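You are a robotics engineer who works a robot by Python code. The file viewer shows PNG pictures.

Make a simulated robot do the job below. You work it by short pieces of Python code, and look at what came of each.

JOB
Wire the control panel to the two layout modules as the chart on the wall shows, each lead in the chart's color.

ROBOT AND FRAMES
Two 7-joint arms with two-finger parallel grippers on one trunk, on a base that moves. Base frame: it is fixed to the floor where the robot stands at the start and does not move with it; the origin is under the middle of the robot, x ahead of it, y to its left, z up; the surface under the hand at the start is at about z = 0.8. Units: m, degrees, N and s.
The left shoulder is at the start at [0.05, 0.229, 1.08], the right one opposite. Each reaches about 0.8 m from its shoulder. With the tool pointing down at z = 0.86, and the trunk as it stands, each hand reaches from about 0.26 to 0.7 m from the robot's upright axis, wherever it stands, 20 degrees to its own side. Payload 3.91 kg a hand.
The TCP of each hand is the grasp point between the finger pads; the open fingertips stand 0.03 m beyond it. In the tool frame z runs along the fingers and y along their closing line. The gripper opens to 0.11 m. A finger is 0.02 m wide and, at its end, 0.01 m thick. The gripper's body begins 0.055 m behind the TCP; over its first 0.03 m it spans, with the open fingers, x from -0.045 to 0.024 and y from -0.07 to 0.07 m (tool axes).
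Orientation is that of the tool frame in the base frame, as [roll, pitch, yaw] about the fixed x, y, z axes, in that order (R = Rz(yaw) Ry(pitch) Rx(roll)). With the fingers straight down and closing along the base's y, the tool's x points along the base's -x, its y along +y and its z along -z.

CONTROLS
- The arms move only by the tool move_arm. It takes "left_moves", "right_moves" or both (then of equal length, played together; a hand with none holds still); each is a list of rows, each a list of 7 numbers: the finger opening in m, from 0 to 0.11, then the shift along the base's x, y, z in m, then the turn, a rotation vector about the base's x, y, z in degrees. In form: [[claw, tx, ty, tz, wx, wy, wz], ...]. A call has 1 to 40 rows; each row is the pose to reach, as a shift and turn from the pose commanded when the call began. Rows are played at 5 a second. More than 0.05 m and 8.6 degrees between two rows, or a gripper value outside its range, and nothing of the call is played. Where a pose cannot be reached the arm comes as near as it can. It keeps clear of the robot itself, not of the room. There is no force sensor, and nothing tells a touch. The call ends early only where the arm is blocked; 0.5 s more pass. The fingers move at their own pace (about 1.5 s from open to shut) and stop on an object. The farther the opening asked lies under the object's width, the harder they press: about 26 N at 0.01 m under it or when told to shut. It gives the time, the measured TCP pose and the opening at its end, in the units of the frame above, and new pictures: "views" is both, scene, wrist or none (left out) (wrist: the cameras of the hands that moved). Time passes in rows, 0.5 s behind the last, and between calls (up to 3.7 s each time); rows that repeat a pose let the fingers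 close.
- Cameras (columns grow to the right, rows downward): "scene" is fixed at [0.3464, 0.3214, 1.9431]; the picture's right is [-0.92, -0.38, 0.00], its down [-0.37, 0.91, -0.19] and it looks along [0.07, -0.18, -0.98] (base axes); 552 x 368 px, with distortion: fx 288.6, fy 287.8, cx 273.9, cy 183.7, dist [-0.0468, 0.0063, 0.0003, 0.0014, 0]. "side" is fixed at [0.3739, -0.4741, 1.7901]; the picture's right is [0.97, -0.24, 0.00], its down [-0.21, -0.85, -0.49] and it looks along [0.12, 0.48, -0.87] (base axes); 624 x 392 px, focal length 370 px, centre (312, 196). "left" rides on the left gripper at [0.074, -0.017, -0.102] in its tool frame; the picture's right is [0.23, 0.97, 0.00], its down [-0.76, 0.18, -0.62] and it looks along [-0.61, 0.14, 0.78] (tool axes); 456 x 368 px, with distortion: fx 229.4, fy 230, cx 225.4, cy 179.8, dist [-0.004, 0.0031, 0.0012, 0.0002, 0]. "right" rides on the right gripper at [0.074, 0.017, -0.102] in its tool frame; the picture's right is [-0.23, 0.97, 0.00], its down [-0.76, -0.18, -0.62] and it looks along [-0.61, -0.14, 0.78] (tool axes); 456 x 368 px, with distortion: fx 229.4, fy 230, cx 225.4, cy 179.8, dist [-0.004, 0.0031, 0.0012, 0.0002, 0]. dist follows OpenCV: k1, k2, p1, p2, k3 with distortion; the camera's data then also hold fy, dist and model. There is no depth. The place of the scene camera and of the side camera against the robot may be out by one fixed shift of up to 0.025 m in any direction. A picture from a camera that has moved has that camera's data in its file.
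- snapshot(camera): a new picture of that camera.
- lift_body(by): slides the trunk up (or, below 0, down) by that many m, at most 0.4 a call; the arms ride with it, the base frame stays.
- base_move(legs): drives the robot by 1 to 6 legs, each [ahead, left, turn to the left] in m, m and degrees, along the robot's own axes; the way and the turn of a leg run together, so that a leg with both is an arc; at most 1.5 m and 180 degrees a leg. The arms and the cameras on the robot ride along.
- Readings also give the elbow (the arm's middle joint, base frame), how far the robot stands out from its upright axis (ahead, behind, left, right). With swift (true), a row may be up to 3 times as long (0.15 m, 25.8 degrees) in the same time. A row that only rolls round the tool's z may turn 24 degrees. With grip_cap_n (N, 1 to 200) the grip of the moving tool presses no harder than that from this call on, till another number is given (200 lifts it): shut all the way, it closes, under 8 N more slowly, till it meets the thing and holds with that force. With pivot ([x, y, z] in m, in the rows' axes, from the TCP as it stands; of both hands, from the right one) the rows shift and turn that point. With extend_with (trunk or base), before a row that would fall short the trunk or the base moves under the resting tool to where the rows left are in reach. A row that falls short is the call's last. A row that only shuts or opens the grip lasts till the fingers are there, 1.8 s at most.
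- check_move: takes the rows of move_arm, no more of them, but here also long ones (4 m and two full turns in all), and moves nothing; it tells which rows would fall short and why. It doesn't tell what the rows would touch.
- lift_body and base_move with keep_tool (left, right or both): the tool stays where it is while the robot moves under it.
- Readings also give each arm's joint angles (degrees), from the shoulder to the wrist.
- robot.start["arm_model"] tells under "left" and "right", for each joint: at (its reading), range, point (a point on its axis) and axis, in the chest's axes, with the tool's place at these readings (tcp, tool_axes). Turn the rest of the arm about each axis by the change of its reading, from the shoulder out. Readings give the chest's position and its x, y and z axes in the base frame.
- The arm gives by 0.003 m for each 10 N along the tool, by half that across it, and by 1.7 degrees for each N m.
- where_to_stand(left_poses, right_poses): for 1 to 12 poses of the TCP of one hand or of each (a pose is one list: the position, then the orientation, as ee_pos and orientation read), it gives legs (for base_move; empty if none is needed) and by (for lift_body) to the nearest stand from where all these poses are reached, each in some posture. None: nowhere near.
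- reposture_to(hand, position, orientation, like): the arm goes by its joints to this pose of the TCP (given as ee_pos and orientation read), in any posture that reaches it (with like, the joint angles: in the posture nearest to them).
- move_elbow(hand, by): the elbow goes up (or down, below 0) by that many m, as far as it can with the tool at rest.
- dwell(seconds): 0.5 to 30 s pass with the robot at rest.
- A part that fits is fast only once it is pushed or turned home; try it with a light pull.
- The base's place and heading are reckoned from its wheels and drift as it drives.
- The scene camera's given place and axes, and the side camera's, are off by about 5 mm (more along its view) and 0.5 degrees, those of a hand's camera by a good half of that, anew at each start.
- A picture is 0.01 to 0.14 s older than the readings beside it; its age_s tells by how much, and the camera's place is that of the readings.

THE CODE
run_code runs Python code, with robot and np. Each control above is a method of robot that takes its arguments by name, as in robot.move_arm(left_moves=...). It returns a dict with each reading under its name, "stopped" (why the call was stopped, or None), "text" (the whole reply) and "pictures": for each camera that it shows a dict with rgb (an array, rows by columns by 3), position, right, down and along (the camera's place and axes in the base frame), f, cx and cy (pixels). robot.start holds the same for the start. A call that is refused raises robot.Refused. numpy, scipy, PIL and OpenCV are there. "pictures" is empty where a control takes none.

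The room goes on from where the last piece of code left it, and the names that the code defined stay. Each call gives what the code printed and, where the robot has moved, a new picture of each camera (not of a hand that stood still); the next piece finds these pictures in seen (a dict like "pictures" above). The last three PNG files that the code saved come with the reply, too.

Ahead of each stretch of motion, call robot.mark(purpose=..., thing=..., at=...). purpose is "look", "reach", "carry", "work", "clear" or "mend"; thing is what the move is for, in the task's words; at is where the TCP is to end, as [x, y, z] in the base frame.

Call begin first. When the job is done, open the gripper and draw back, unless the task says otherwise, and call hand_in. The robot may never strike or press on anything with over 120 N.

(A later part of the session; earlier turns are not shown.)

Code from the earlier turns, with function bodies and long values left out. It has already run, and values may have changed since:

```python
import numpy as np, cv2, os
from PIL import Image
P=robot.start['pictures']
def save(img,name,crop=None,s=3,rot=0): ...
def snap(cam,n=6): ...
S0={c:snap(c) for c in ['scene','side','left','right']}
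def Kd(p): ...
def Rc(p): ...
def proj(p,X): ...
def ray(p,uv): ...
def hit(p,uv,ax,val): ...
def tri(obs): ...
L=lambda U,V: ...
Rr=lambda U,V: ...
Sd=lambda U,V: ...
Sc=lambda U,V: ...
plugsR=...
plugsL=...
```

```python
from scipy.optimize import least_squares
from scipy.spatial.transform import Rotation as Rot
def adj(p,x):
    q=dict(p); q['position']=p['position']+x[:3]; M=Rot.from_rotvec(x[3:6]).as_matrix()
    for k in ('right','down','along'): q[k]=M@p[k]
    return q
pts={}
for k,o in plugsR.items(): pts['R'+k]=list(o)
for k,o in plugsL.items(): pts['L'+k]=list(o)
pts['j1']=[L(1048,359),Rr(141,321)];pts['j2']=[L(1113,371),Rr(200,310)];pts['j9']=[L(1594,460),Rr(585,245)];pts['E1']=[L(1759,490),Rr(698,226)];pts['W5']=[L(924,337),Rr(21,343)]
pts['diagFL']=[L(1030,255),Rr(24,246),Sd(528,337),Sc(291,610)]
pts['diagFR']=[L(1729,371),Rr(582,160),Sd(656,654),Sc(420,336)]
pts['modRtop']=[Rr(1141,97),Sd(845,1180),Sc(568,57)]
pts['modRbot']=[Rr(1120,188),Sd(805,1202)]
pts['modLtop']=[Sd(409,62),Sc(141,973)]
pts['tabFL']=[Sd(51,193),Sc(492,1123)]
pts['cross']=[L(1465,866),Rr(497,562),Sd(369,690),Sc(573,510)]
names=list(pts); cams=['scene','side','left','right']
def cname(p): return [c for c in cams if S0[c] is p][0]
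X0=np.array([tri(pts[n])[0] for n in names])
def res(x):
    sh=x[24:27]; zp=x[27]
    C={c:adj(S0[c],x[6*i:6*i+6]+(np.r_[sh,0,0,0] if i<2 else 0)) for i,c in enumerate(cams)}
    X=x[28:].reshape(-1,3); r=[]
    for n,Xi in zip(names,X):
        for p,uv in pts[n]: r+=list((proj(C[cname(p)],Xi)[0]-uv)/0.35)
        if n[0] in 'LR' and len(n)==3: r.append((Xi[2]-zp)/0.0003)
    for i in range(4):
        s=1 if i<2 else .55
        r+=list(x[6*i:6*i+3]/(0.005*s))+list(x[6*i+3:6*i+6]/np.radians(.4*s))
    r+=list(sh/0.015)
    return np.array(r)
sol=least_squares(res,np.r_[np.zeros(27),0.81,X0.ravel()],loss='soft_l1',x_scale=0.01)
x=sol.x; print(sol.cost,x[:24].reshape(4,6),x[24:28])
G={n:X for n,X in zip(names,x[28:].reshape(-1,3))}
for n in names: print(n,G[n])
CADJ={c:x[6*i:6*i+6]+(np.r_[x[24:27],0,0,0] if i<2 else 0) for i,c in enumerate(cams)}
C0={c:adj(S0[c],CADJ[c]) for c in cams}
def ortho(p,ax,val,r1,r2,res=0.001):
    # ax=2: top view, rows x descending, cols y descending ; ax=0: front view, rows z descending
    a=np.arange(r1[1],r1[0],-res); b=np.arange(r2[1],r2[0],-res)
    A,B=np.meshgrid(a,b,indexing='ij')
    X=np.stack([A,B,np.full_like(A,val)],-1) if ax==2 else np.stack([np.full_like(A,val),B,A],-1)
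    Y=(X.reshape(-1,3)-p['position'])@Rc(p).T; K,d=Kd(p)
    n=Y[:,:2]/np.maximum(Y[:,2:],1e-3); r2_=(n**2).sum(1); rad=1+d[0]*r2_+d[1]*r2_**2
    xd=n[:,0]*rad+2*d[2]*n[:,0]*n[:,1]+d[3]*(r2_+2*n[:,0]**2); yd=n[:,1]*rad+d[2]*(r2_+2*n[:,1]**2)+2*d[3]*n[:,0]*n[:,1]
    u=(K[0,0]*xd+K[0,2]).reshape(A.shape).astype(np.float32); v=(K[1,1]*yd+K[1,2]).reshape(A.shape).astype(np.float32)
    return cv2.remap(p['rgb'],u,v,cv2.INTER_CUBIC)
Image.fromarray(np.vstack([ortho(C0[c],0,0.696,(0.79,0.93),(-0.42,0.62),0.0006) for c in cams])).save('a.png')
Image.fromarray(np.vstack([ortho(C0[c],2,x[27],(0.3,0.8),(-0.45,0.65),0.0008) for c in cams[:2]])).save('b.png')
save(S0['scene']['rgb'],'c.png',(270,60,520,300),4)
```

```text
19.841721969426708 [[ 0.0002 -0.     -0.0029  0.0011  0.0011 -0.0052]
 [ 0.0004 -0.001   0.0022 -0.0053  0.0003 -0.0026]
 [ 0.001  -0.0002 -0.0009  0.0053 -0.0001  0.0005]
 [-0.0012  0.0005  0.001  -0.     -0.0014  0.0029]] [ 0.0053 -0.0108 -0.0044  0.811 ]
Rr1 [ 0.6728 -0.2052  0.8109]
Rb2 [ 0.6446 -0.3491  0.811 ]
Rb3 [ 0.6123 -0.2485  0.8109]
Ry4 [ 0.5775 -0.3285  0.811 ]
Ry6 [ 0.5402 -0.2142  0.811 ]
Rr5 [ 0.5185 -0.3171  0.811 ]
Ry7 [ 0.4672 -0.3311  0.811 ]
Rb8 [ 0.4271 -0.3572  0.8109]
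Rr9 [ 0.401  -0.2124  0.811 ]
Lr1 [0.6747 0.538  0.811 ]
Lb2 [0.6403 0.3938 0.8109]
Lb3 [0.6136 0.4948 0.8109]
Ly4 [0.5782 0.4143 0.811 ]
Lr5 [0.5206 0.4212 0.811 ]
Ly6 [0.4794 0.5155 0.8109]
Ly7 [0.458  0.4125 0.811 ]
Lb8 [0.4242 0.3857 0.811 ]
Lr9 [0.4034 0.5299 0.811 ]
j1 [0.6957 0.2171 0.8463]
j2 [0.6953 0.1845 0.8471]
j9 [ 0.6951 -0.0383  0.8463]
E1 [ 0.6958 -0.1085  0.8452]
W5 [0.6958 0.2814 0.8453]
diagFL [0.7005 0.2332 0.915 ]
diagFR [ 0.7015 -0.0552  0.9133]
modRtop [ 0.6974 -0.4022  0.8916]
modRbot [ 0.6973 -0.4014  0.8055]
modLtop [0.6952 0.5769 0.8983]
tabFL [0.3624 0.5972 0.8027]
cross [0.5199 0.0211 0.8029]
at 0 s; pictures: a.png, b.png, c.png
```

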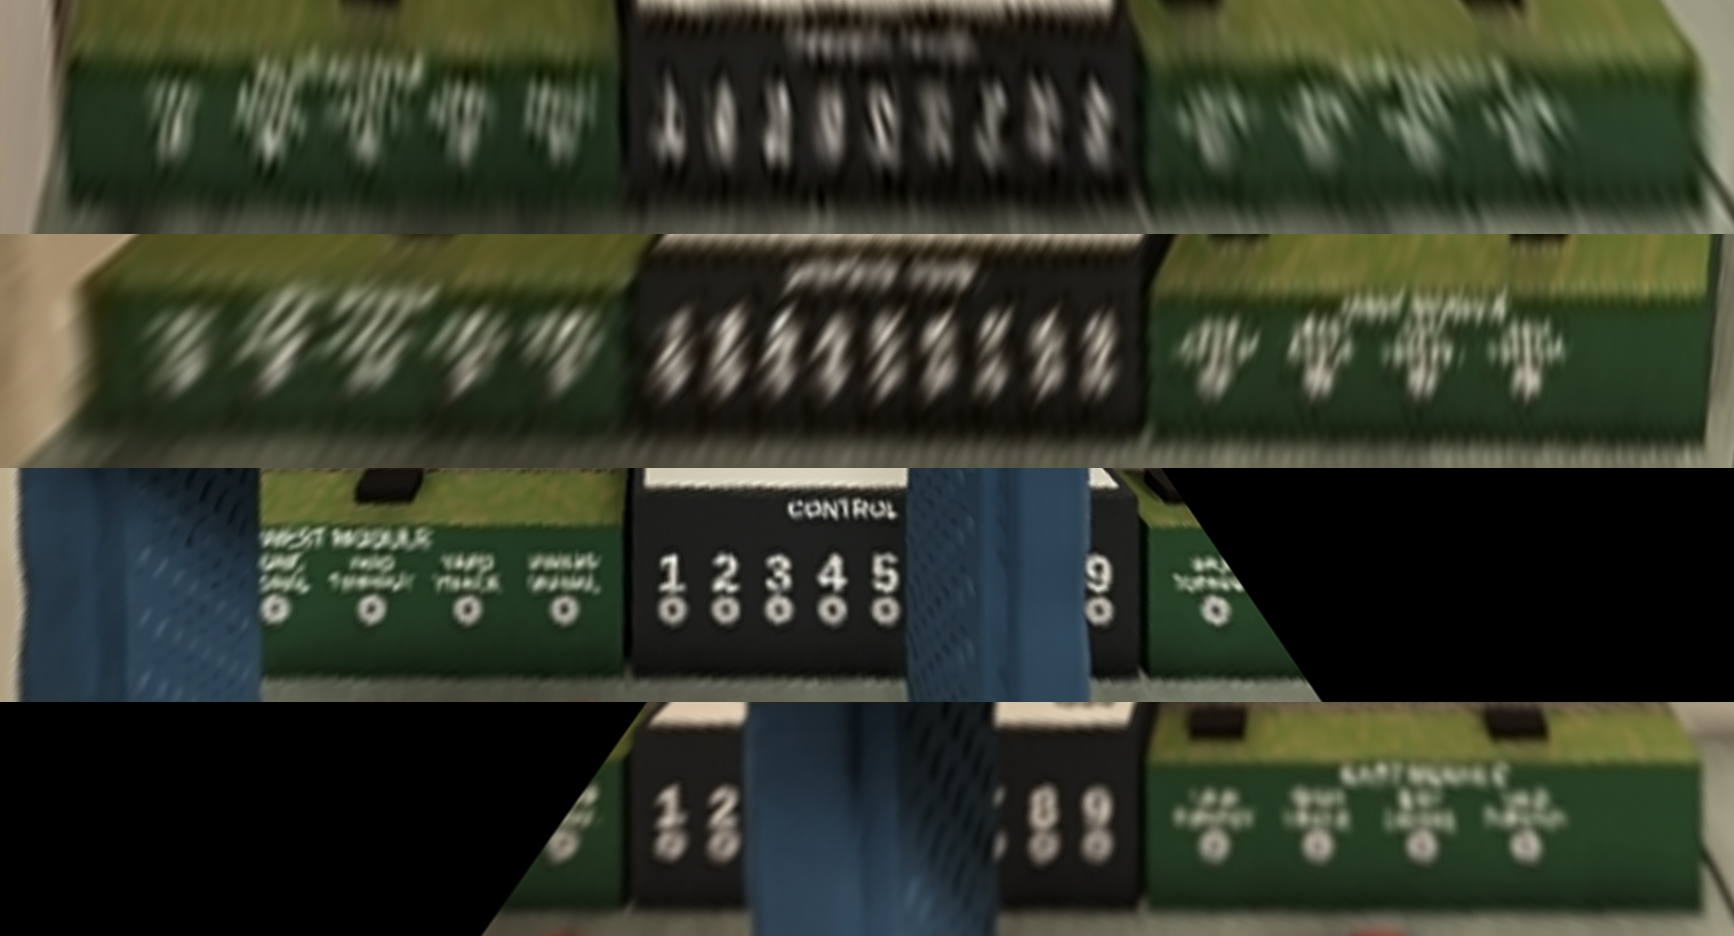

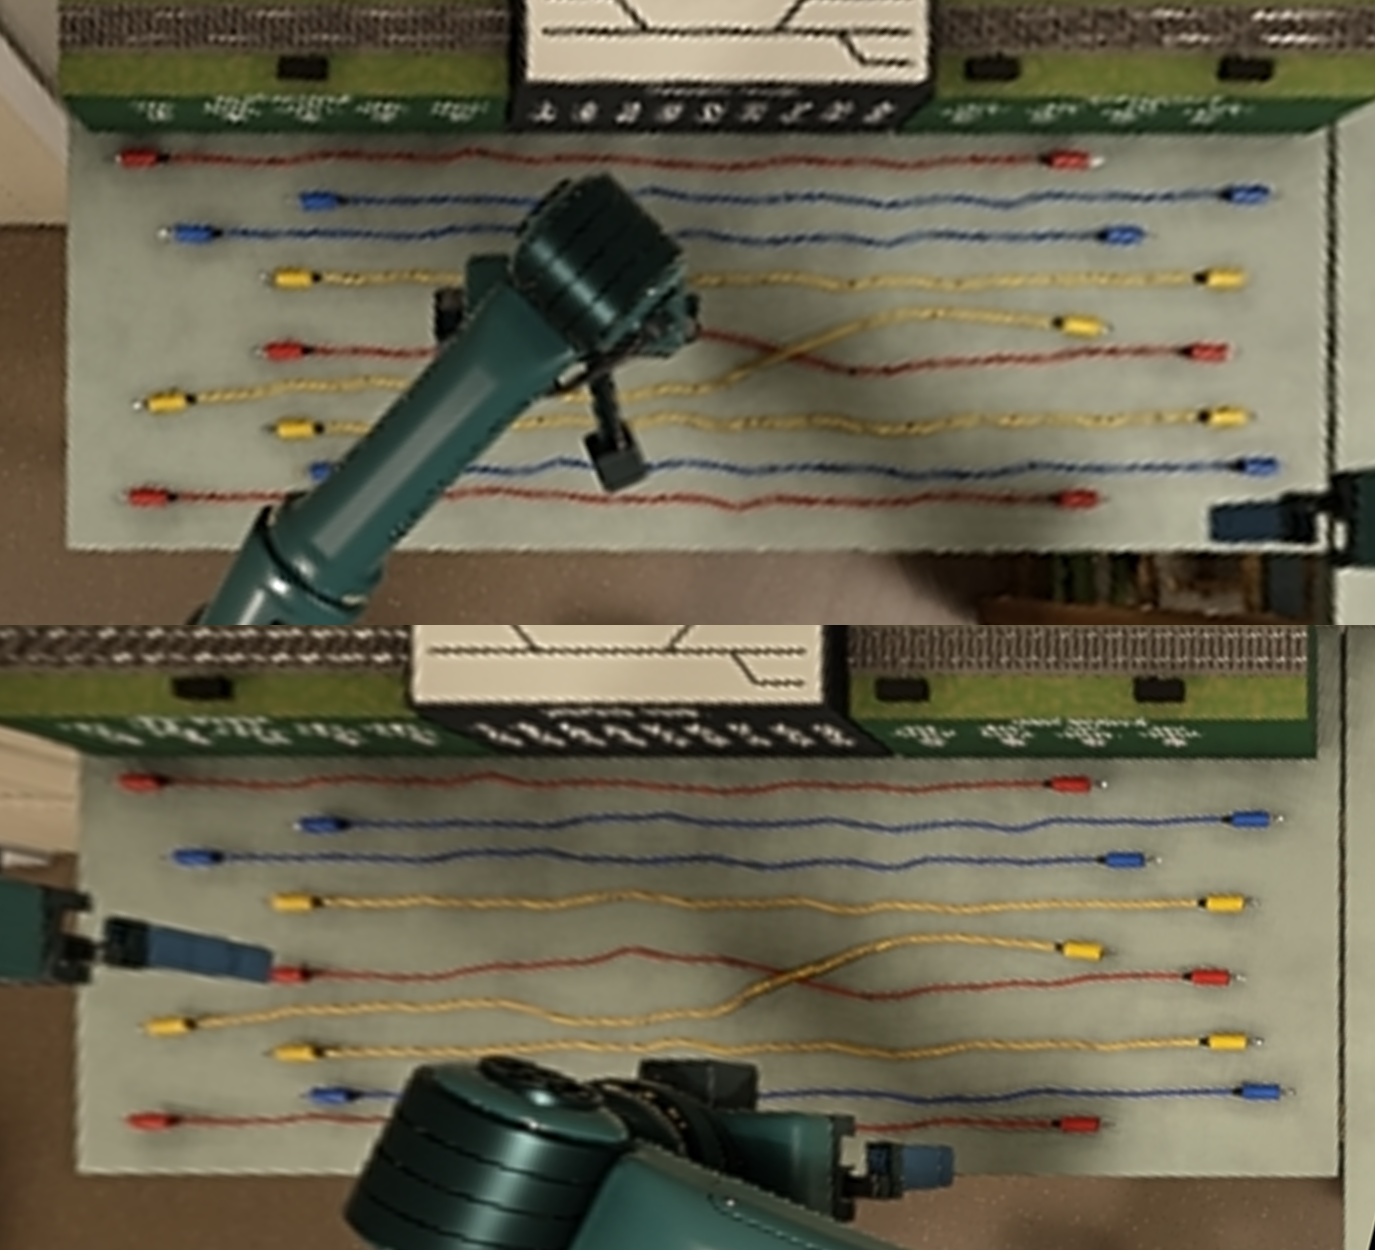

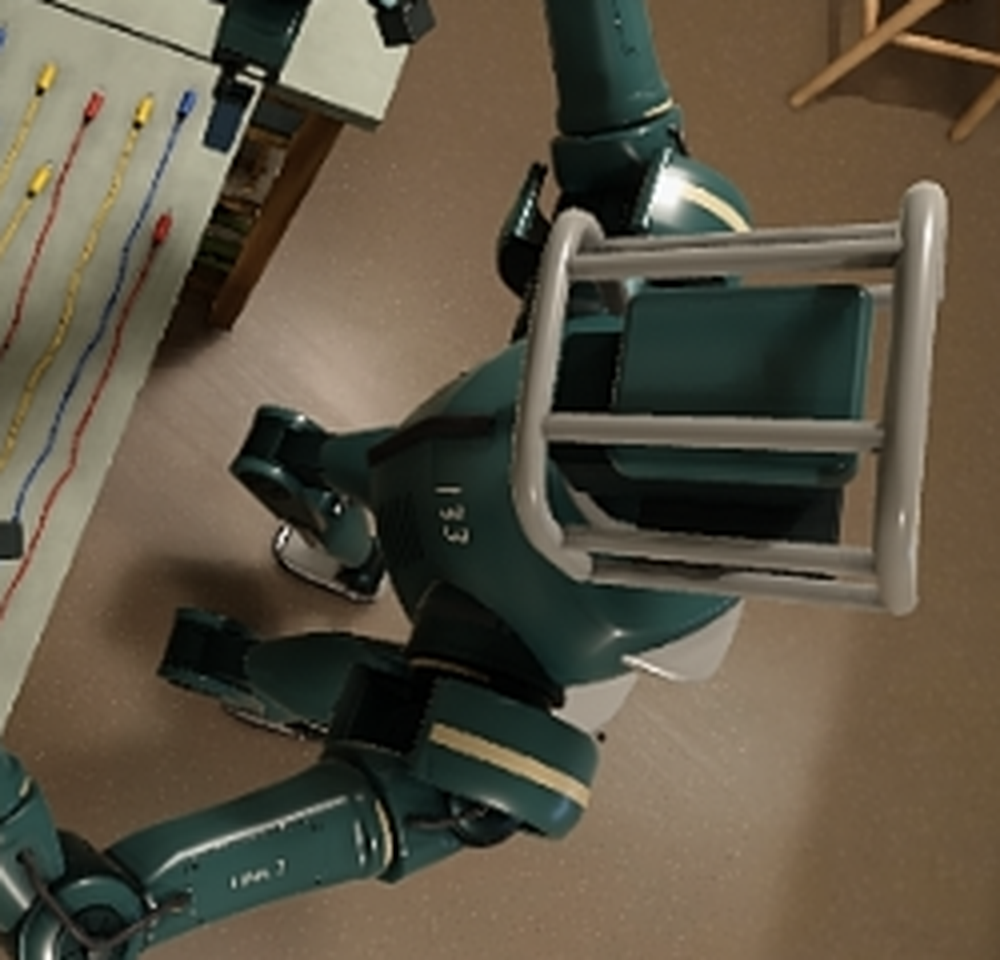

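```python
AM=robot.start['arm_model']
def fk(h,q,full=False):
    m=AM[h]; R=np.eye(3); t=np.zeros(3); P=[];A=[]
    for i in range(7):
        a=np.array(m['axis'][i]);a=a/np.linalg.norm(a); p=np.array(m['point'][i])
        P.append(R@p+t);A.append(R@a)
        Ri=Rot.from_rotvec(a*np.radians(q[i]-m['at'][i])).as_matrix()
        t=t+R@(p-Ri@p); R=R@Ri
    T=R@np.array(m['tcp'])+t; Rt=R@np.array(m['tool_axes']).T
    return (T,Rt,np.array(P),np.array(A)) if full else (T,Rt)
RD=np.diag([-1.,1,-1])
def ori(yaw=0,tilt=0,roll=0):
    # yaw: pin direction; tilt: fingertips swing toward the pin; roll: about the pin direction
    return Rot.from_euler('z',yaw,degrees=True).as_matrix()@Rot.from_euler('x',roll,degrees=True).as_matrix()@Rot.from_euler('y',-tilt,degrees=True).as_matrix()@RD
def eul(R): return Rot.from_matrix(R).as_euler('xyz',degrees=True)
def mat(e): return Rot.from_euler('xyz',e,degrees=True).as_matrix()
def ik(h,p,R,chest,q0=None):
    m=AM[h]; rg=np.array(m['range']); q0=np.clip(np.array(m['at'] if q0 is None else q0),rg[:,0]+1,rg[:,1]-1)
    def f(q):
        T,Rt=fk(h,q); return np.r_[(T+chest-p)*1000,Rot.from_matrix(Rt@R.T).as_rotvec()*200,((q-rg.mean(1))/(rg[:,1]-rg[:,0])*2)**3*0.3]
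    s=least_squares(f,q0,bounds=(rg[:,0],rg[:,1])); return s.x,np.linalg.norm(s.fun[:6])
print(ori(0,15)[:,2],ori(90,15)[:,2])
for bx in (0.12,0.16):
  for tl in (0,12):
    ch=np.array([bx,0.09,1.08]); print('base',bx,'tilt',tl)
    for h,p,yaw,roll in [('left',(0.674,0.538,0.838),90,-12),('left',(0.403,0.53,0.835),90,0),('left',(0.424,0.385,0.835),90,0),('left',(0.68,0.515,0.87),0,0),('left',(0.68,-0.038,0.87),0,0),
        ('right',(0.645,-0.35,0.835),-90,0),('right',(0.40,-0.21,0.835),-90,0),('right',(0.68,0.217,0.87),0,0),('right',(0.68,-0.295,0.87),0,0)]:
        q,e=ik(h,np.array(p),ori(yaw,tl,roll),ch); print(h,p,np.round(q),round(e,1))
# gripper geometry from left camera
def toolcam(p,pos,R):
    q=dict(p); q['position']=R.T@(p['position']-pos)
    for k in ('right','down','along'): q[k]=R.T@p[k]
    return q
tl=toolcam(S0['left'],np.array(robot.start['left_ee_pos']),mat(robot.start['left_orientation']))
print(tl['position'])
print('body edge',hit(tl,[L(1720,262)[1],L(205,35)[1]],0,0.024),hit(tl,[L(1720,262)[1],L(205,35)[1]],2,-0.055))
print('tips',hit(tl,[L(583,443)[1],L(628,358)[1],L(530,437)[1],L(1297,600)[1],L(1293,490)[1],L(1350,612)[1]],2,0.03))
save(S0['side']['rgb'],'a.png',(225,0,330,115),9)
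save(S0['scene']['rgb'],'b.png',(305,0,400,110),9)
```

```text
[ 0.2588  0.     -0.9659] [ 0.      0.2588 -0.9659]
base 0.12 tilt 0
left (0.674, 0.538, 0.838) [ 80.  60. -86.  72. -96.  73. -78.] 0.0
left (0.403, 0.53, 0.835) [ 18. 110. -43. 125. -87.  60. -67.] 0.0
left (0.424, 0.385, 0.835) [  69.   80.  -81.  136. -101.   85.  -34.] 0.0
left (0.68, 0.515, 0.87) [  90.   51.  -95.   61.  -88.   86. -170.] 0.0
left (0.68, -0.038, 0.87) [  88.  -23.  -90.   24.  -92.   86. -133.] 13.0
right (0.645, -0.35, 0.835) [ 85.  58. -93.  70. -90.  83. -78.] 0.0
right (0.4, -0.21, 0.835) [  60.   84.  -73.  140. -102.   84.  -34.] 0.0
right (0.68, 0.217, 0.87) [  88.  -23.  -90.   24.  -92.   86. -133.] 12.5
right (0.68, -0.295, 0.87) [  91.   49.  -96.   66.  -87.   86. -164.] 0.0
base 0.12 tilt 12
left (0.674, 0.538, 0.838) [  84.   59.  -92.   77. -107.   75.  -67.] 0.0
left (0.403, 0.53, 0.835) [   5.  110.  -31.  130. -100.   65.  -52.] 0.0
left (0.424, 0.385, 0.835) [  85.   72.  -98.  137. -106.   93.  -24.] 0.0
left (0.68, 0.515, 0.87) [  88.   59.  -91.   74.  -94.   75. -164.] 0.0
left (0.68, -0.038, 0.87) [  89.  -19.  -95.   37.  -97.   80. -123.] 0.0
right (0.645, -0.35, 0.835) [  88.   56.  -98.   75. -100.   84.  -70.] 0.0
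right (0.4, -0.21, 0.835) [  80.   76.  -95.  141. -108.   94.  -24.] 0.0
right (0.68, 0.217, 0.87) [  89.  -19.  -95.   37.  -97.   80. -123.] 0.0
right (0.68, -0.295, 0.87) [  88.   57.  -92.   79.  -95.   75. -157.] 0.0
base 0.16 tilt 0
left (0.674, 0.538, 0.838) [ 77.  68. -83.  84. -98.  73. -74.] 0.0
left (0.403, 0.53, 0.835) [ 33. 114. -59. 131. -89.  59. -68.] 0.0
left (0.424, 0.385, 0.835) [  55.   86.  -69.  143. -103.   84.  -32.] 0.0
left (0.68, 0.515, 0.87) [  91.   59.  -95.   75.  -89.   86. -165.] 0.0
left (0.68, -0.038, 0.87) [  90.  -19.  -95.   37.  -86.   87. -124.] 0.0
right (0.645, -0.35, 0.835) [ 83.  66. -91.  82. -92.  83. -74.] 0.0
right (0.4, -0.21, 0.835) [ 131.   89. -147.  144. -100.   81.  -35.] 12.2
right (0.68, 0.217, 0.87) [  90.  -19.  -95.   38.  -86.   87. -124.] 0.0
right (0.68, -0.295, 0.87) [  91.   57.  -96.   79.  -88.   86. -158.] 0.0
base 0.16 tilt 12
left (0.674, 0.538, 0.838) [  82.   66.  -89.   88. -109.   77.  -63.] 0.0
left (0.403, 0.53, 0.835) [  21.  113.  -49.  136. -104.   64.  -51.] 0.0
left (0.424, 0.385, 0.835) [  38.   73.  -51.  144. -112.  105.  -25.] 2.3
left (0.68, 0.515, 0.87) [  86.   67.  -89.   86.  -95.   76. -160.] 0.0
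left (0.68, -0.038, 0.87) [  91.  -13.  -97.   55.  -96.   80. -111.] 0.0
right (0.645, -0.35, 0.835) [  87.   64.  -96.   87. -102.   86.  -66.] 0.0
right (0.4, -0.21, 0.835) [ 126.   70. -147.  144. -102.   80.  -19.] 18.7
right (0.68, 0.217, 0.87) [  91.  -13.  -97.   55.  -96.   80. -111.] 0.0
right (0.68, -0.295, 0.87) [  87.   64.  -91.   90.  -97.   76. -153.] 0.0
[ 0.0725 -0.0181 -0.1027]
body edge [[ 0.024  -0.0578 -0.0602]
 [ 0.024   0.0515 -0.0597]] [[ 0.018  -0.0628 -0.055 ]
 [ 0.0187  0.0591 -0.055 ]]
tips [[ 0.0081  0.0548  0.03  ]
 [-0.0099  0.0548  0.03  ]
 [ 0.009   0.064   0.03  ]
 [ 0.0089 -0.0608  0.03  ]
 [-0.0097 -0.0605  0.03  ]
 [ 0.0091 -0.0684  0.03  ]]
at 0 s; pictures: a.png, b.png
```

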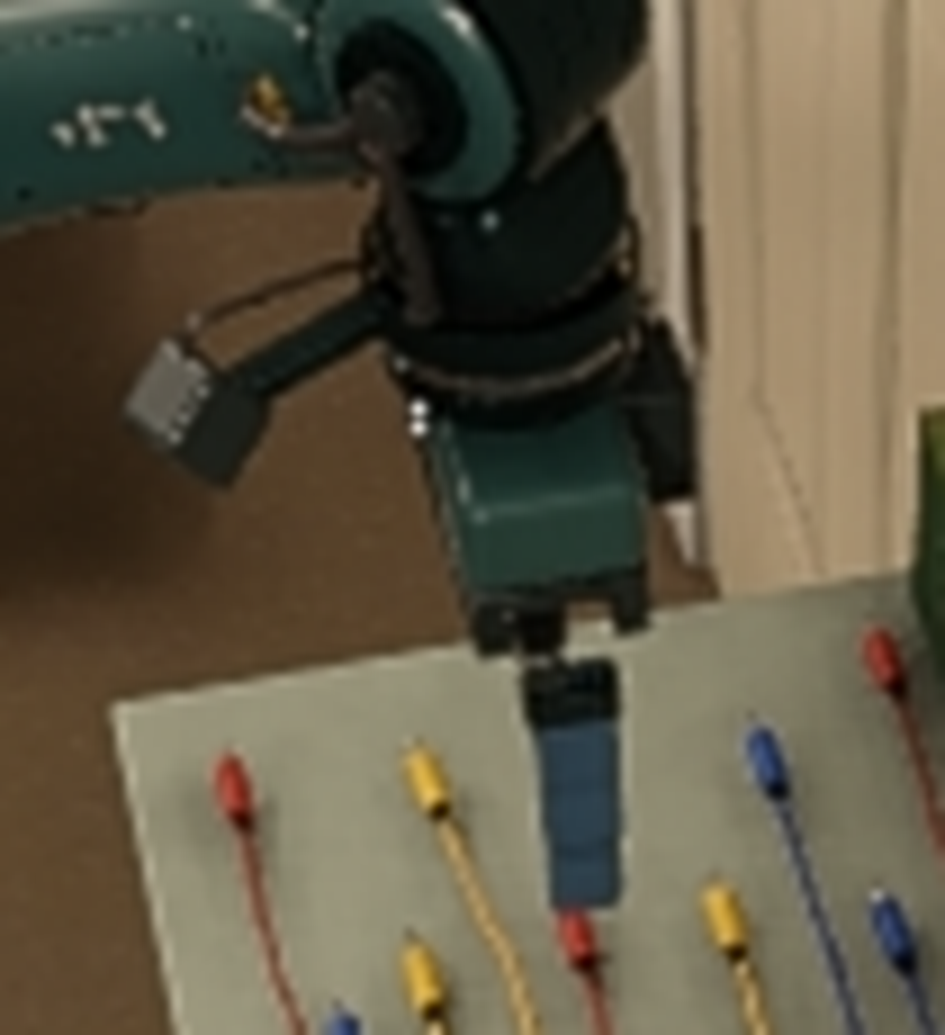

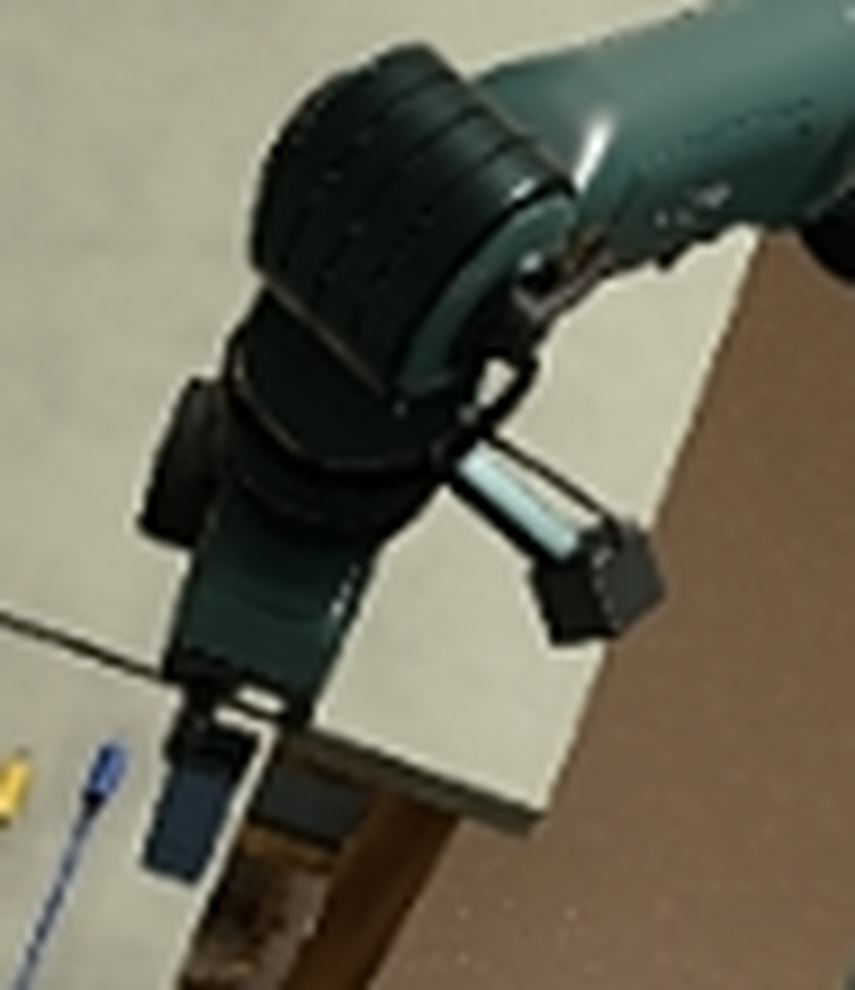

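```python
prof=[(583,443),(530,437),(505,405),(480,355),(460,328),(425,320),(405,290),(330,185),(250,65),(335,62)]
print(hit(tl,[L(*p)[1] for p in prof],0,0.0095))
prof=[(1297,600),(1350,612),(1385,590),(1435,535),(1500,530),(1560,470),(1735,312),(1615,255)]
print(hit(tl,[L(*p)[1] for p in prof],0,0.0095))
tr=toolcam(S0['right'],np.array(robot.start['right_ee_pos']),mat(robot.start['right_orientation']))
print(tr['position'])
print('tips',hit(tr,[Rr(568,512)[1],Rr(570,400)[1],Rr(1283,361)[1],Rr(1233,272)[1]],2,0.03))
save(S0['left']['rgb'],'a.png',(280,130,420,260),9,180)
save(S0['left']['rgb'],'b.png',(10,90,150,220),9,180)
ps=lambda p,R:list(p)+list(eul(R))
print(robot.where_to_stand(left_poses=[ps((0.674,0.538,0.838),ori(90,0,-12)),ps((0.403,0.53,0.835),ori(90)),ps((0.424,0.385,0.835),ori(90)),ps((0.68,0.515,0.87),ori()),ps((0.68,-0.038,0.87),ori(0,10))],
  right_poses=[ps((0.645,-0.35,0.835),ori(-90)),ps((0.40,-0.21,0.835),ori(-90)),ps((0.68,0.217,0.87),ori(0,10)),ps((0.68,-0.295,0.87),ori())]))
```

```text
[[ 0.0095  0.0532  0.0271]
 [ 0.0095  0.0634  0.029 ]
 [ 0.0095  0.0643  0.0196]
 [ 0.0095  0.063   0.0059]
 [ 0.0095  0.0635 -0.0004]
 [ 0.0095  0.0689 -0.0007]
 [ 0.0095  0.0688 -0.0073]
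 [ 0.0095  0.0694 -0.0265]
 [ 0.0095  0.0691 -0.0437]
 [ 0.0095  0.0577 -0.0459]]
[[ 0.0095 -0.0604  0.0288]
 [ 0.0095 -0.068   0.0291]
 [ 0.0095 -0.0695  0.0201]
 [ 0.0095 -0.069   0.003 ]
 [ 0.0095 -0.0747 -0.0011]
 [ 0.0095 -0.0741 -0.0154]
 [ 0.0095 -0.0741 -0.0424]
 [ 0.0095 -0.0624 -0.0466]]
[ 0.0733  0.0166 -0.1019]
tips [[ 0.0098  0.0558  0.03  ]
 [-0.0093  0.0555  0.03  ]
 [ 0.0104 -0.0597  0.03  ]
 [-0.0084 -0.0596  0.03  ]]
{'stopped': None, 'text': 'legs: None\nby: None', 'legs': None, 'by': None, 'pictures': {}}
at 0 s; pictures: scene, side, a.png, b.png
```

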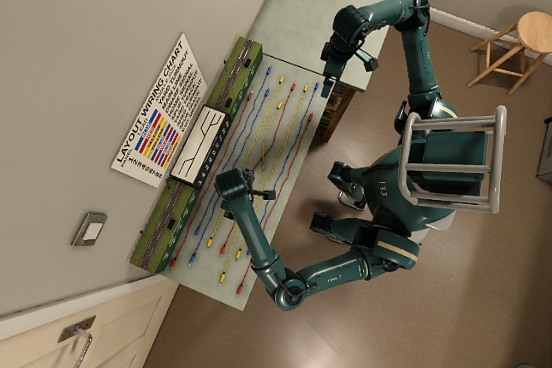

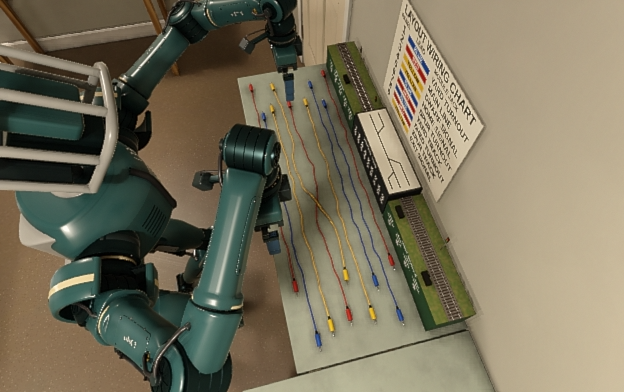

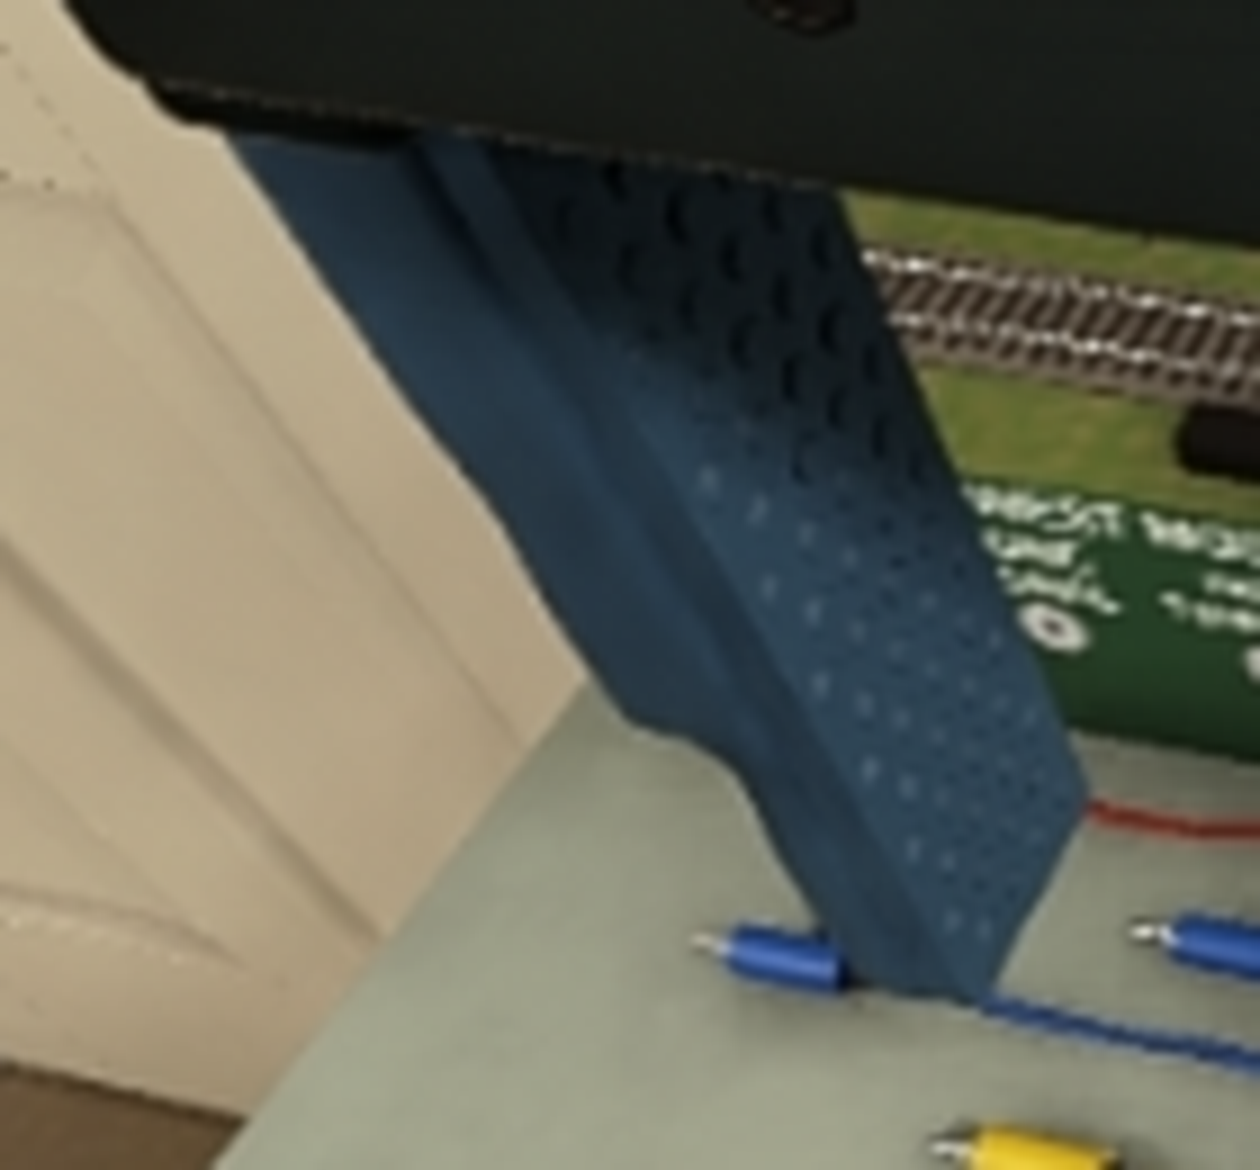

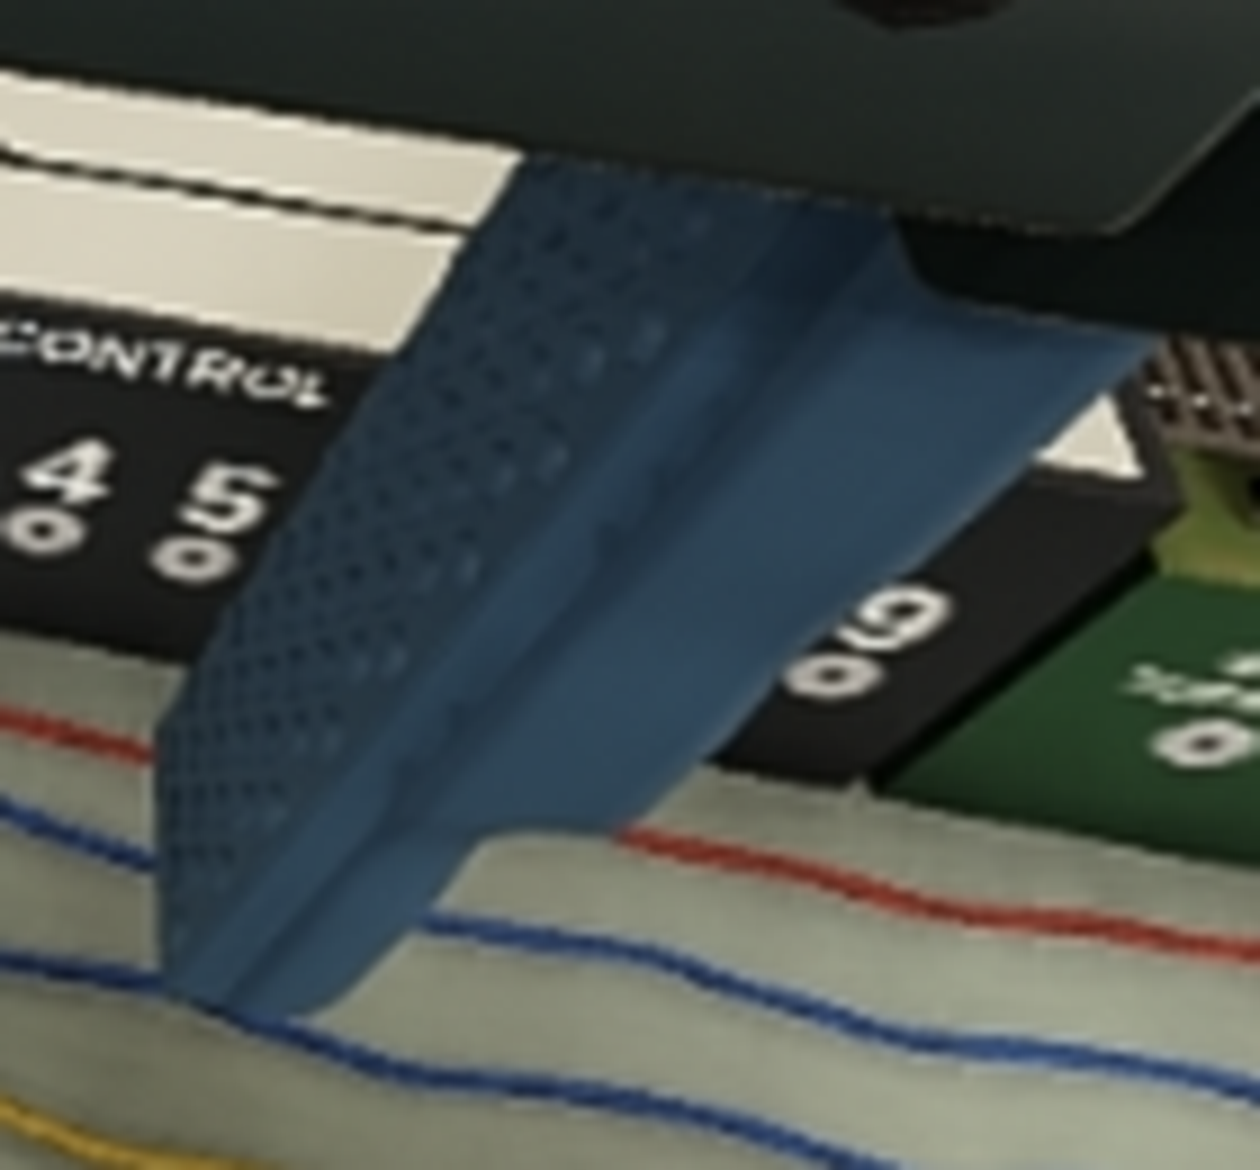

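```python
def wts(Lp,Rp):
    kw={}
    if Lp: kw['left_poses']=Lp
    if Rp: kw['right_poses']=Rp
    return robot.where_to_stand(**kw)['text'].replace('\n',' ')
LP={'r1':ps((0.674,0.538,0.838),ori(90,0,-12)),'r9':ps((0.403,0.53,0.835),ori(90)),'b8':ps((0.424,0.385,0.835),ori(90)),'W1':ps((0.68,0.515,0.87),ori()),'j9':ps((0.68,-0.038,0.87),ori(0,10)),'j9t':ps((0.67,-0.038,0.865),ori(0,25)),'j5':ps((0.68,0.089,0.87),ori(0,10))}
RP={'b2':ps((0.645,-0.35,0.835),ori(-90)),'r9':ps((0.40,-0.21,0.835),ori(-90)),'j1':ps((0.68,0.217,0.87),ori(0,10)),'E4':ps((0.68,-0.295,0.87),ori()),'j6':ps((0.68,0.057,0.87),ori(0,10))}
for k,v in LP.items(): print('L',k,wts([v],None))
for k,v in RP.items(): print('R',k,wts(None,[v]))
print(wts([LP[k] for k in ('r1','W1')],[RP[k] for k in ('b2','E4')]))
print(wts([LP[k] for k in ('r1','W1','j5')],[RP[k] for k in ('b2','E4','j6')]))
print(wts([LP[k] for k in ('r1','W1','j9')],[RP[k] for k in ('b2','E4','j1')]))
print(wts([LP[k] for k in ('r1','W1','r9','b8')],[RP[k] for k in ('b2','E4','r9')]))
```

```text
L r1 legs: [[0.15, 0.15, 0.0]] by: 0.0
L r9 legs: [] by: 0.0
L b8 legs: [] by: 0.0
L W1 legs: [[0.225, 0.075, 0.0]] by: 0.0
L j9 legs: [[0.15, -0.075, 0.0]] by: 0.0
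L j9t legs: [[0.15, 0.0, 0.0]] by: 0.0
L j5 legs: [[0.15, 0.0, 0.0]] by: 0.0
R b2 legs: [[0.15, 0.0, 0.0]] by: 0.0
R r9 legs: [] by: 0.0
R j1 legs: [[0.225, 0.15, 0.0]] by: 0.0
R E4 legs: [[0.15, 0.0, 0.0]] by: 0.0
R j6 legs: [[0.15, 0.15, 0.0]] by: 0.0
legs: [[0.225, 0.075, 0.0]] by: 0.0
legs: [[0.225, 0.075, 0.0]] by: 0.0
legs: [[0.225, 0.075, 0.0]] by: 0.0
legs: [[0.15, 0.15, 0.0]] by: 0.0
at 0 s; pictures: scene, side
```

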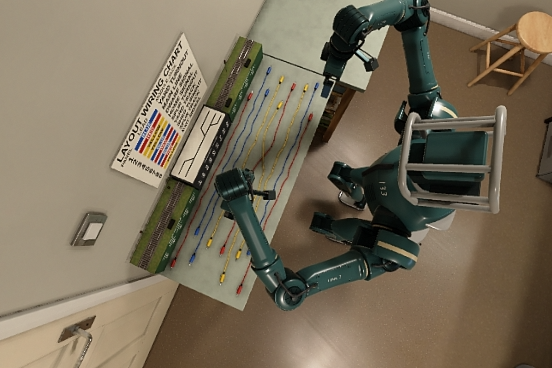

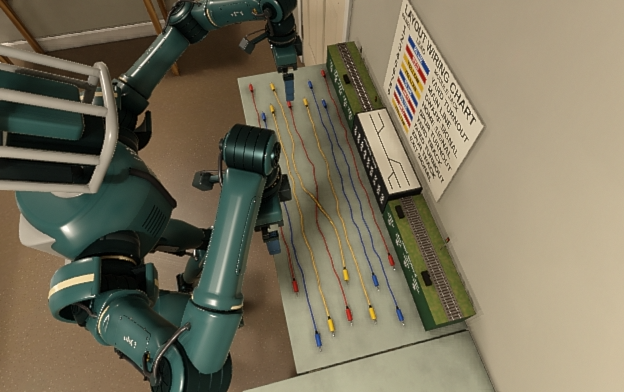

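```python
robot.mark(purpose='reach',thing='leads in front of the control panel',at=[0.632,0.324,1.119])
r=robot.base_move(legs=[[0.145,0.09,0]]); print(r['text'])
last=r
S1={c:snap(c) for c in ['scene','side','left','right']}
for h in ('left','right'):
    t=toolcam(S1[h],np.array(r[h+'_ee_pos']),mat(r[h+'_orientation'])); print(h,t['position'],t['right'],t['down'],t['along'])
print(tl['right'],tl['down'],tl['along'])
save(S1['left']['rgb'],'a.png',(0,0,456,260),4,180)
save(S1['right']['rgb'],'b.png',(0,0,456,260),4,180)
```

```text
time_s: 1.8
left_ee_pos: [0.638, 0.321, 1.118]
left_orientation: [-179.9, 0.0, 179.9]
left_finger_gap: 0.11
left_joint angles: [111.8, 39.6, -80.8, 80.1, -76.2, 115.2, -134.9]
left_elbow: [0.4361, 0.4998, 1.177]
right_ee_pos: [0.5244, -0.0937, 1.1947]
right_orientation: [-180.0, 0.1, 179.7]
right_finger_gap: 0.1102
right_joint angles: [131.2, 39.6, -87.2, 93.3, -53.9, 115.2, -117.2]
right_elbow: [0.3899, -0.3238, 1.2463]
trunk travel left (down, up): [-0.3, 0.203]
robot x, y, heading: [0.1525, 0.0901, -0.3]
stands out: [0.535, 0.295, 0.478, 0.474]
chest position: [0.1508, 0.0888, 1.0801]
chest axes: [[1.0, -0.0053, -0.0002], [0.0053, 1.0, -0.0002], [0.0002, 0.0002, 1.0]]
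left [ 0.0715 -0.0195 -0.103 ] [ 0.2251  0.9744 -0.0009] [-0.7628  0.1756 -0.6223] [-0.6063  0.1407  0.7828]
right [ 0.0724  0.0161 -0.1019] [-0.2276  0.9737 -0.0007] [-0.762  -0.1786 -0.6224] [-0.6062 -0.1411  0.7828]
[ 0.226   0.9741 -0.0006] [-0.7622  0.1765 -0.6228] [-0.6066  0.1412  0.7823]
at 2 s; pictures: scene, right, left, side, a.png, b.png
```

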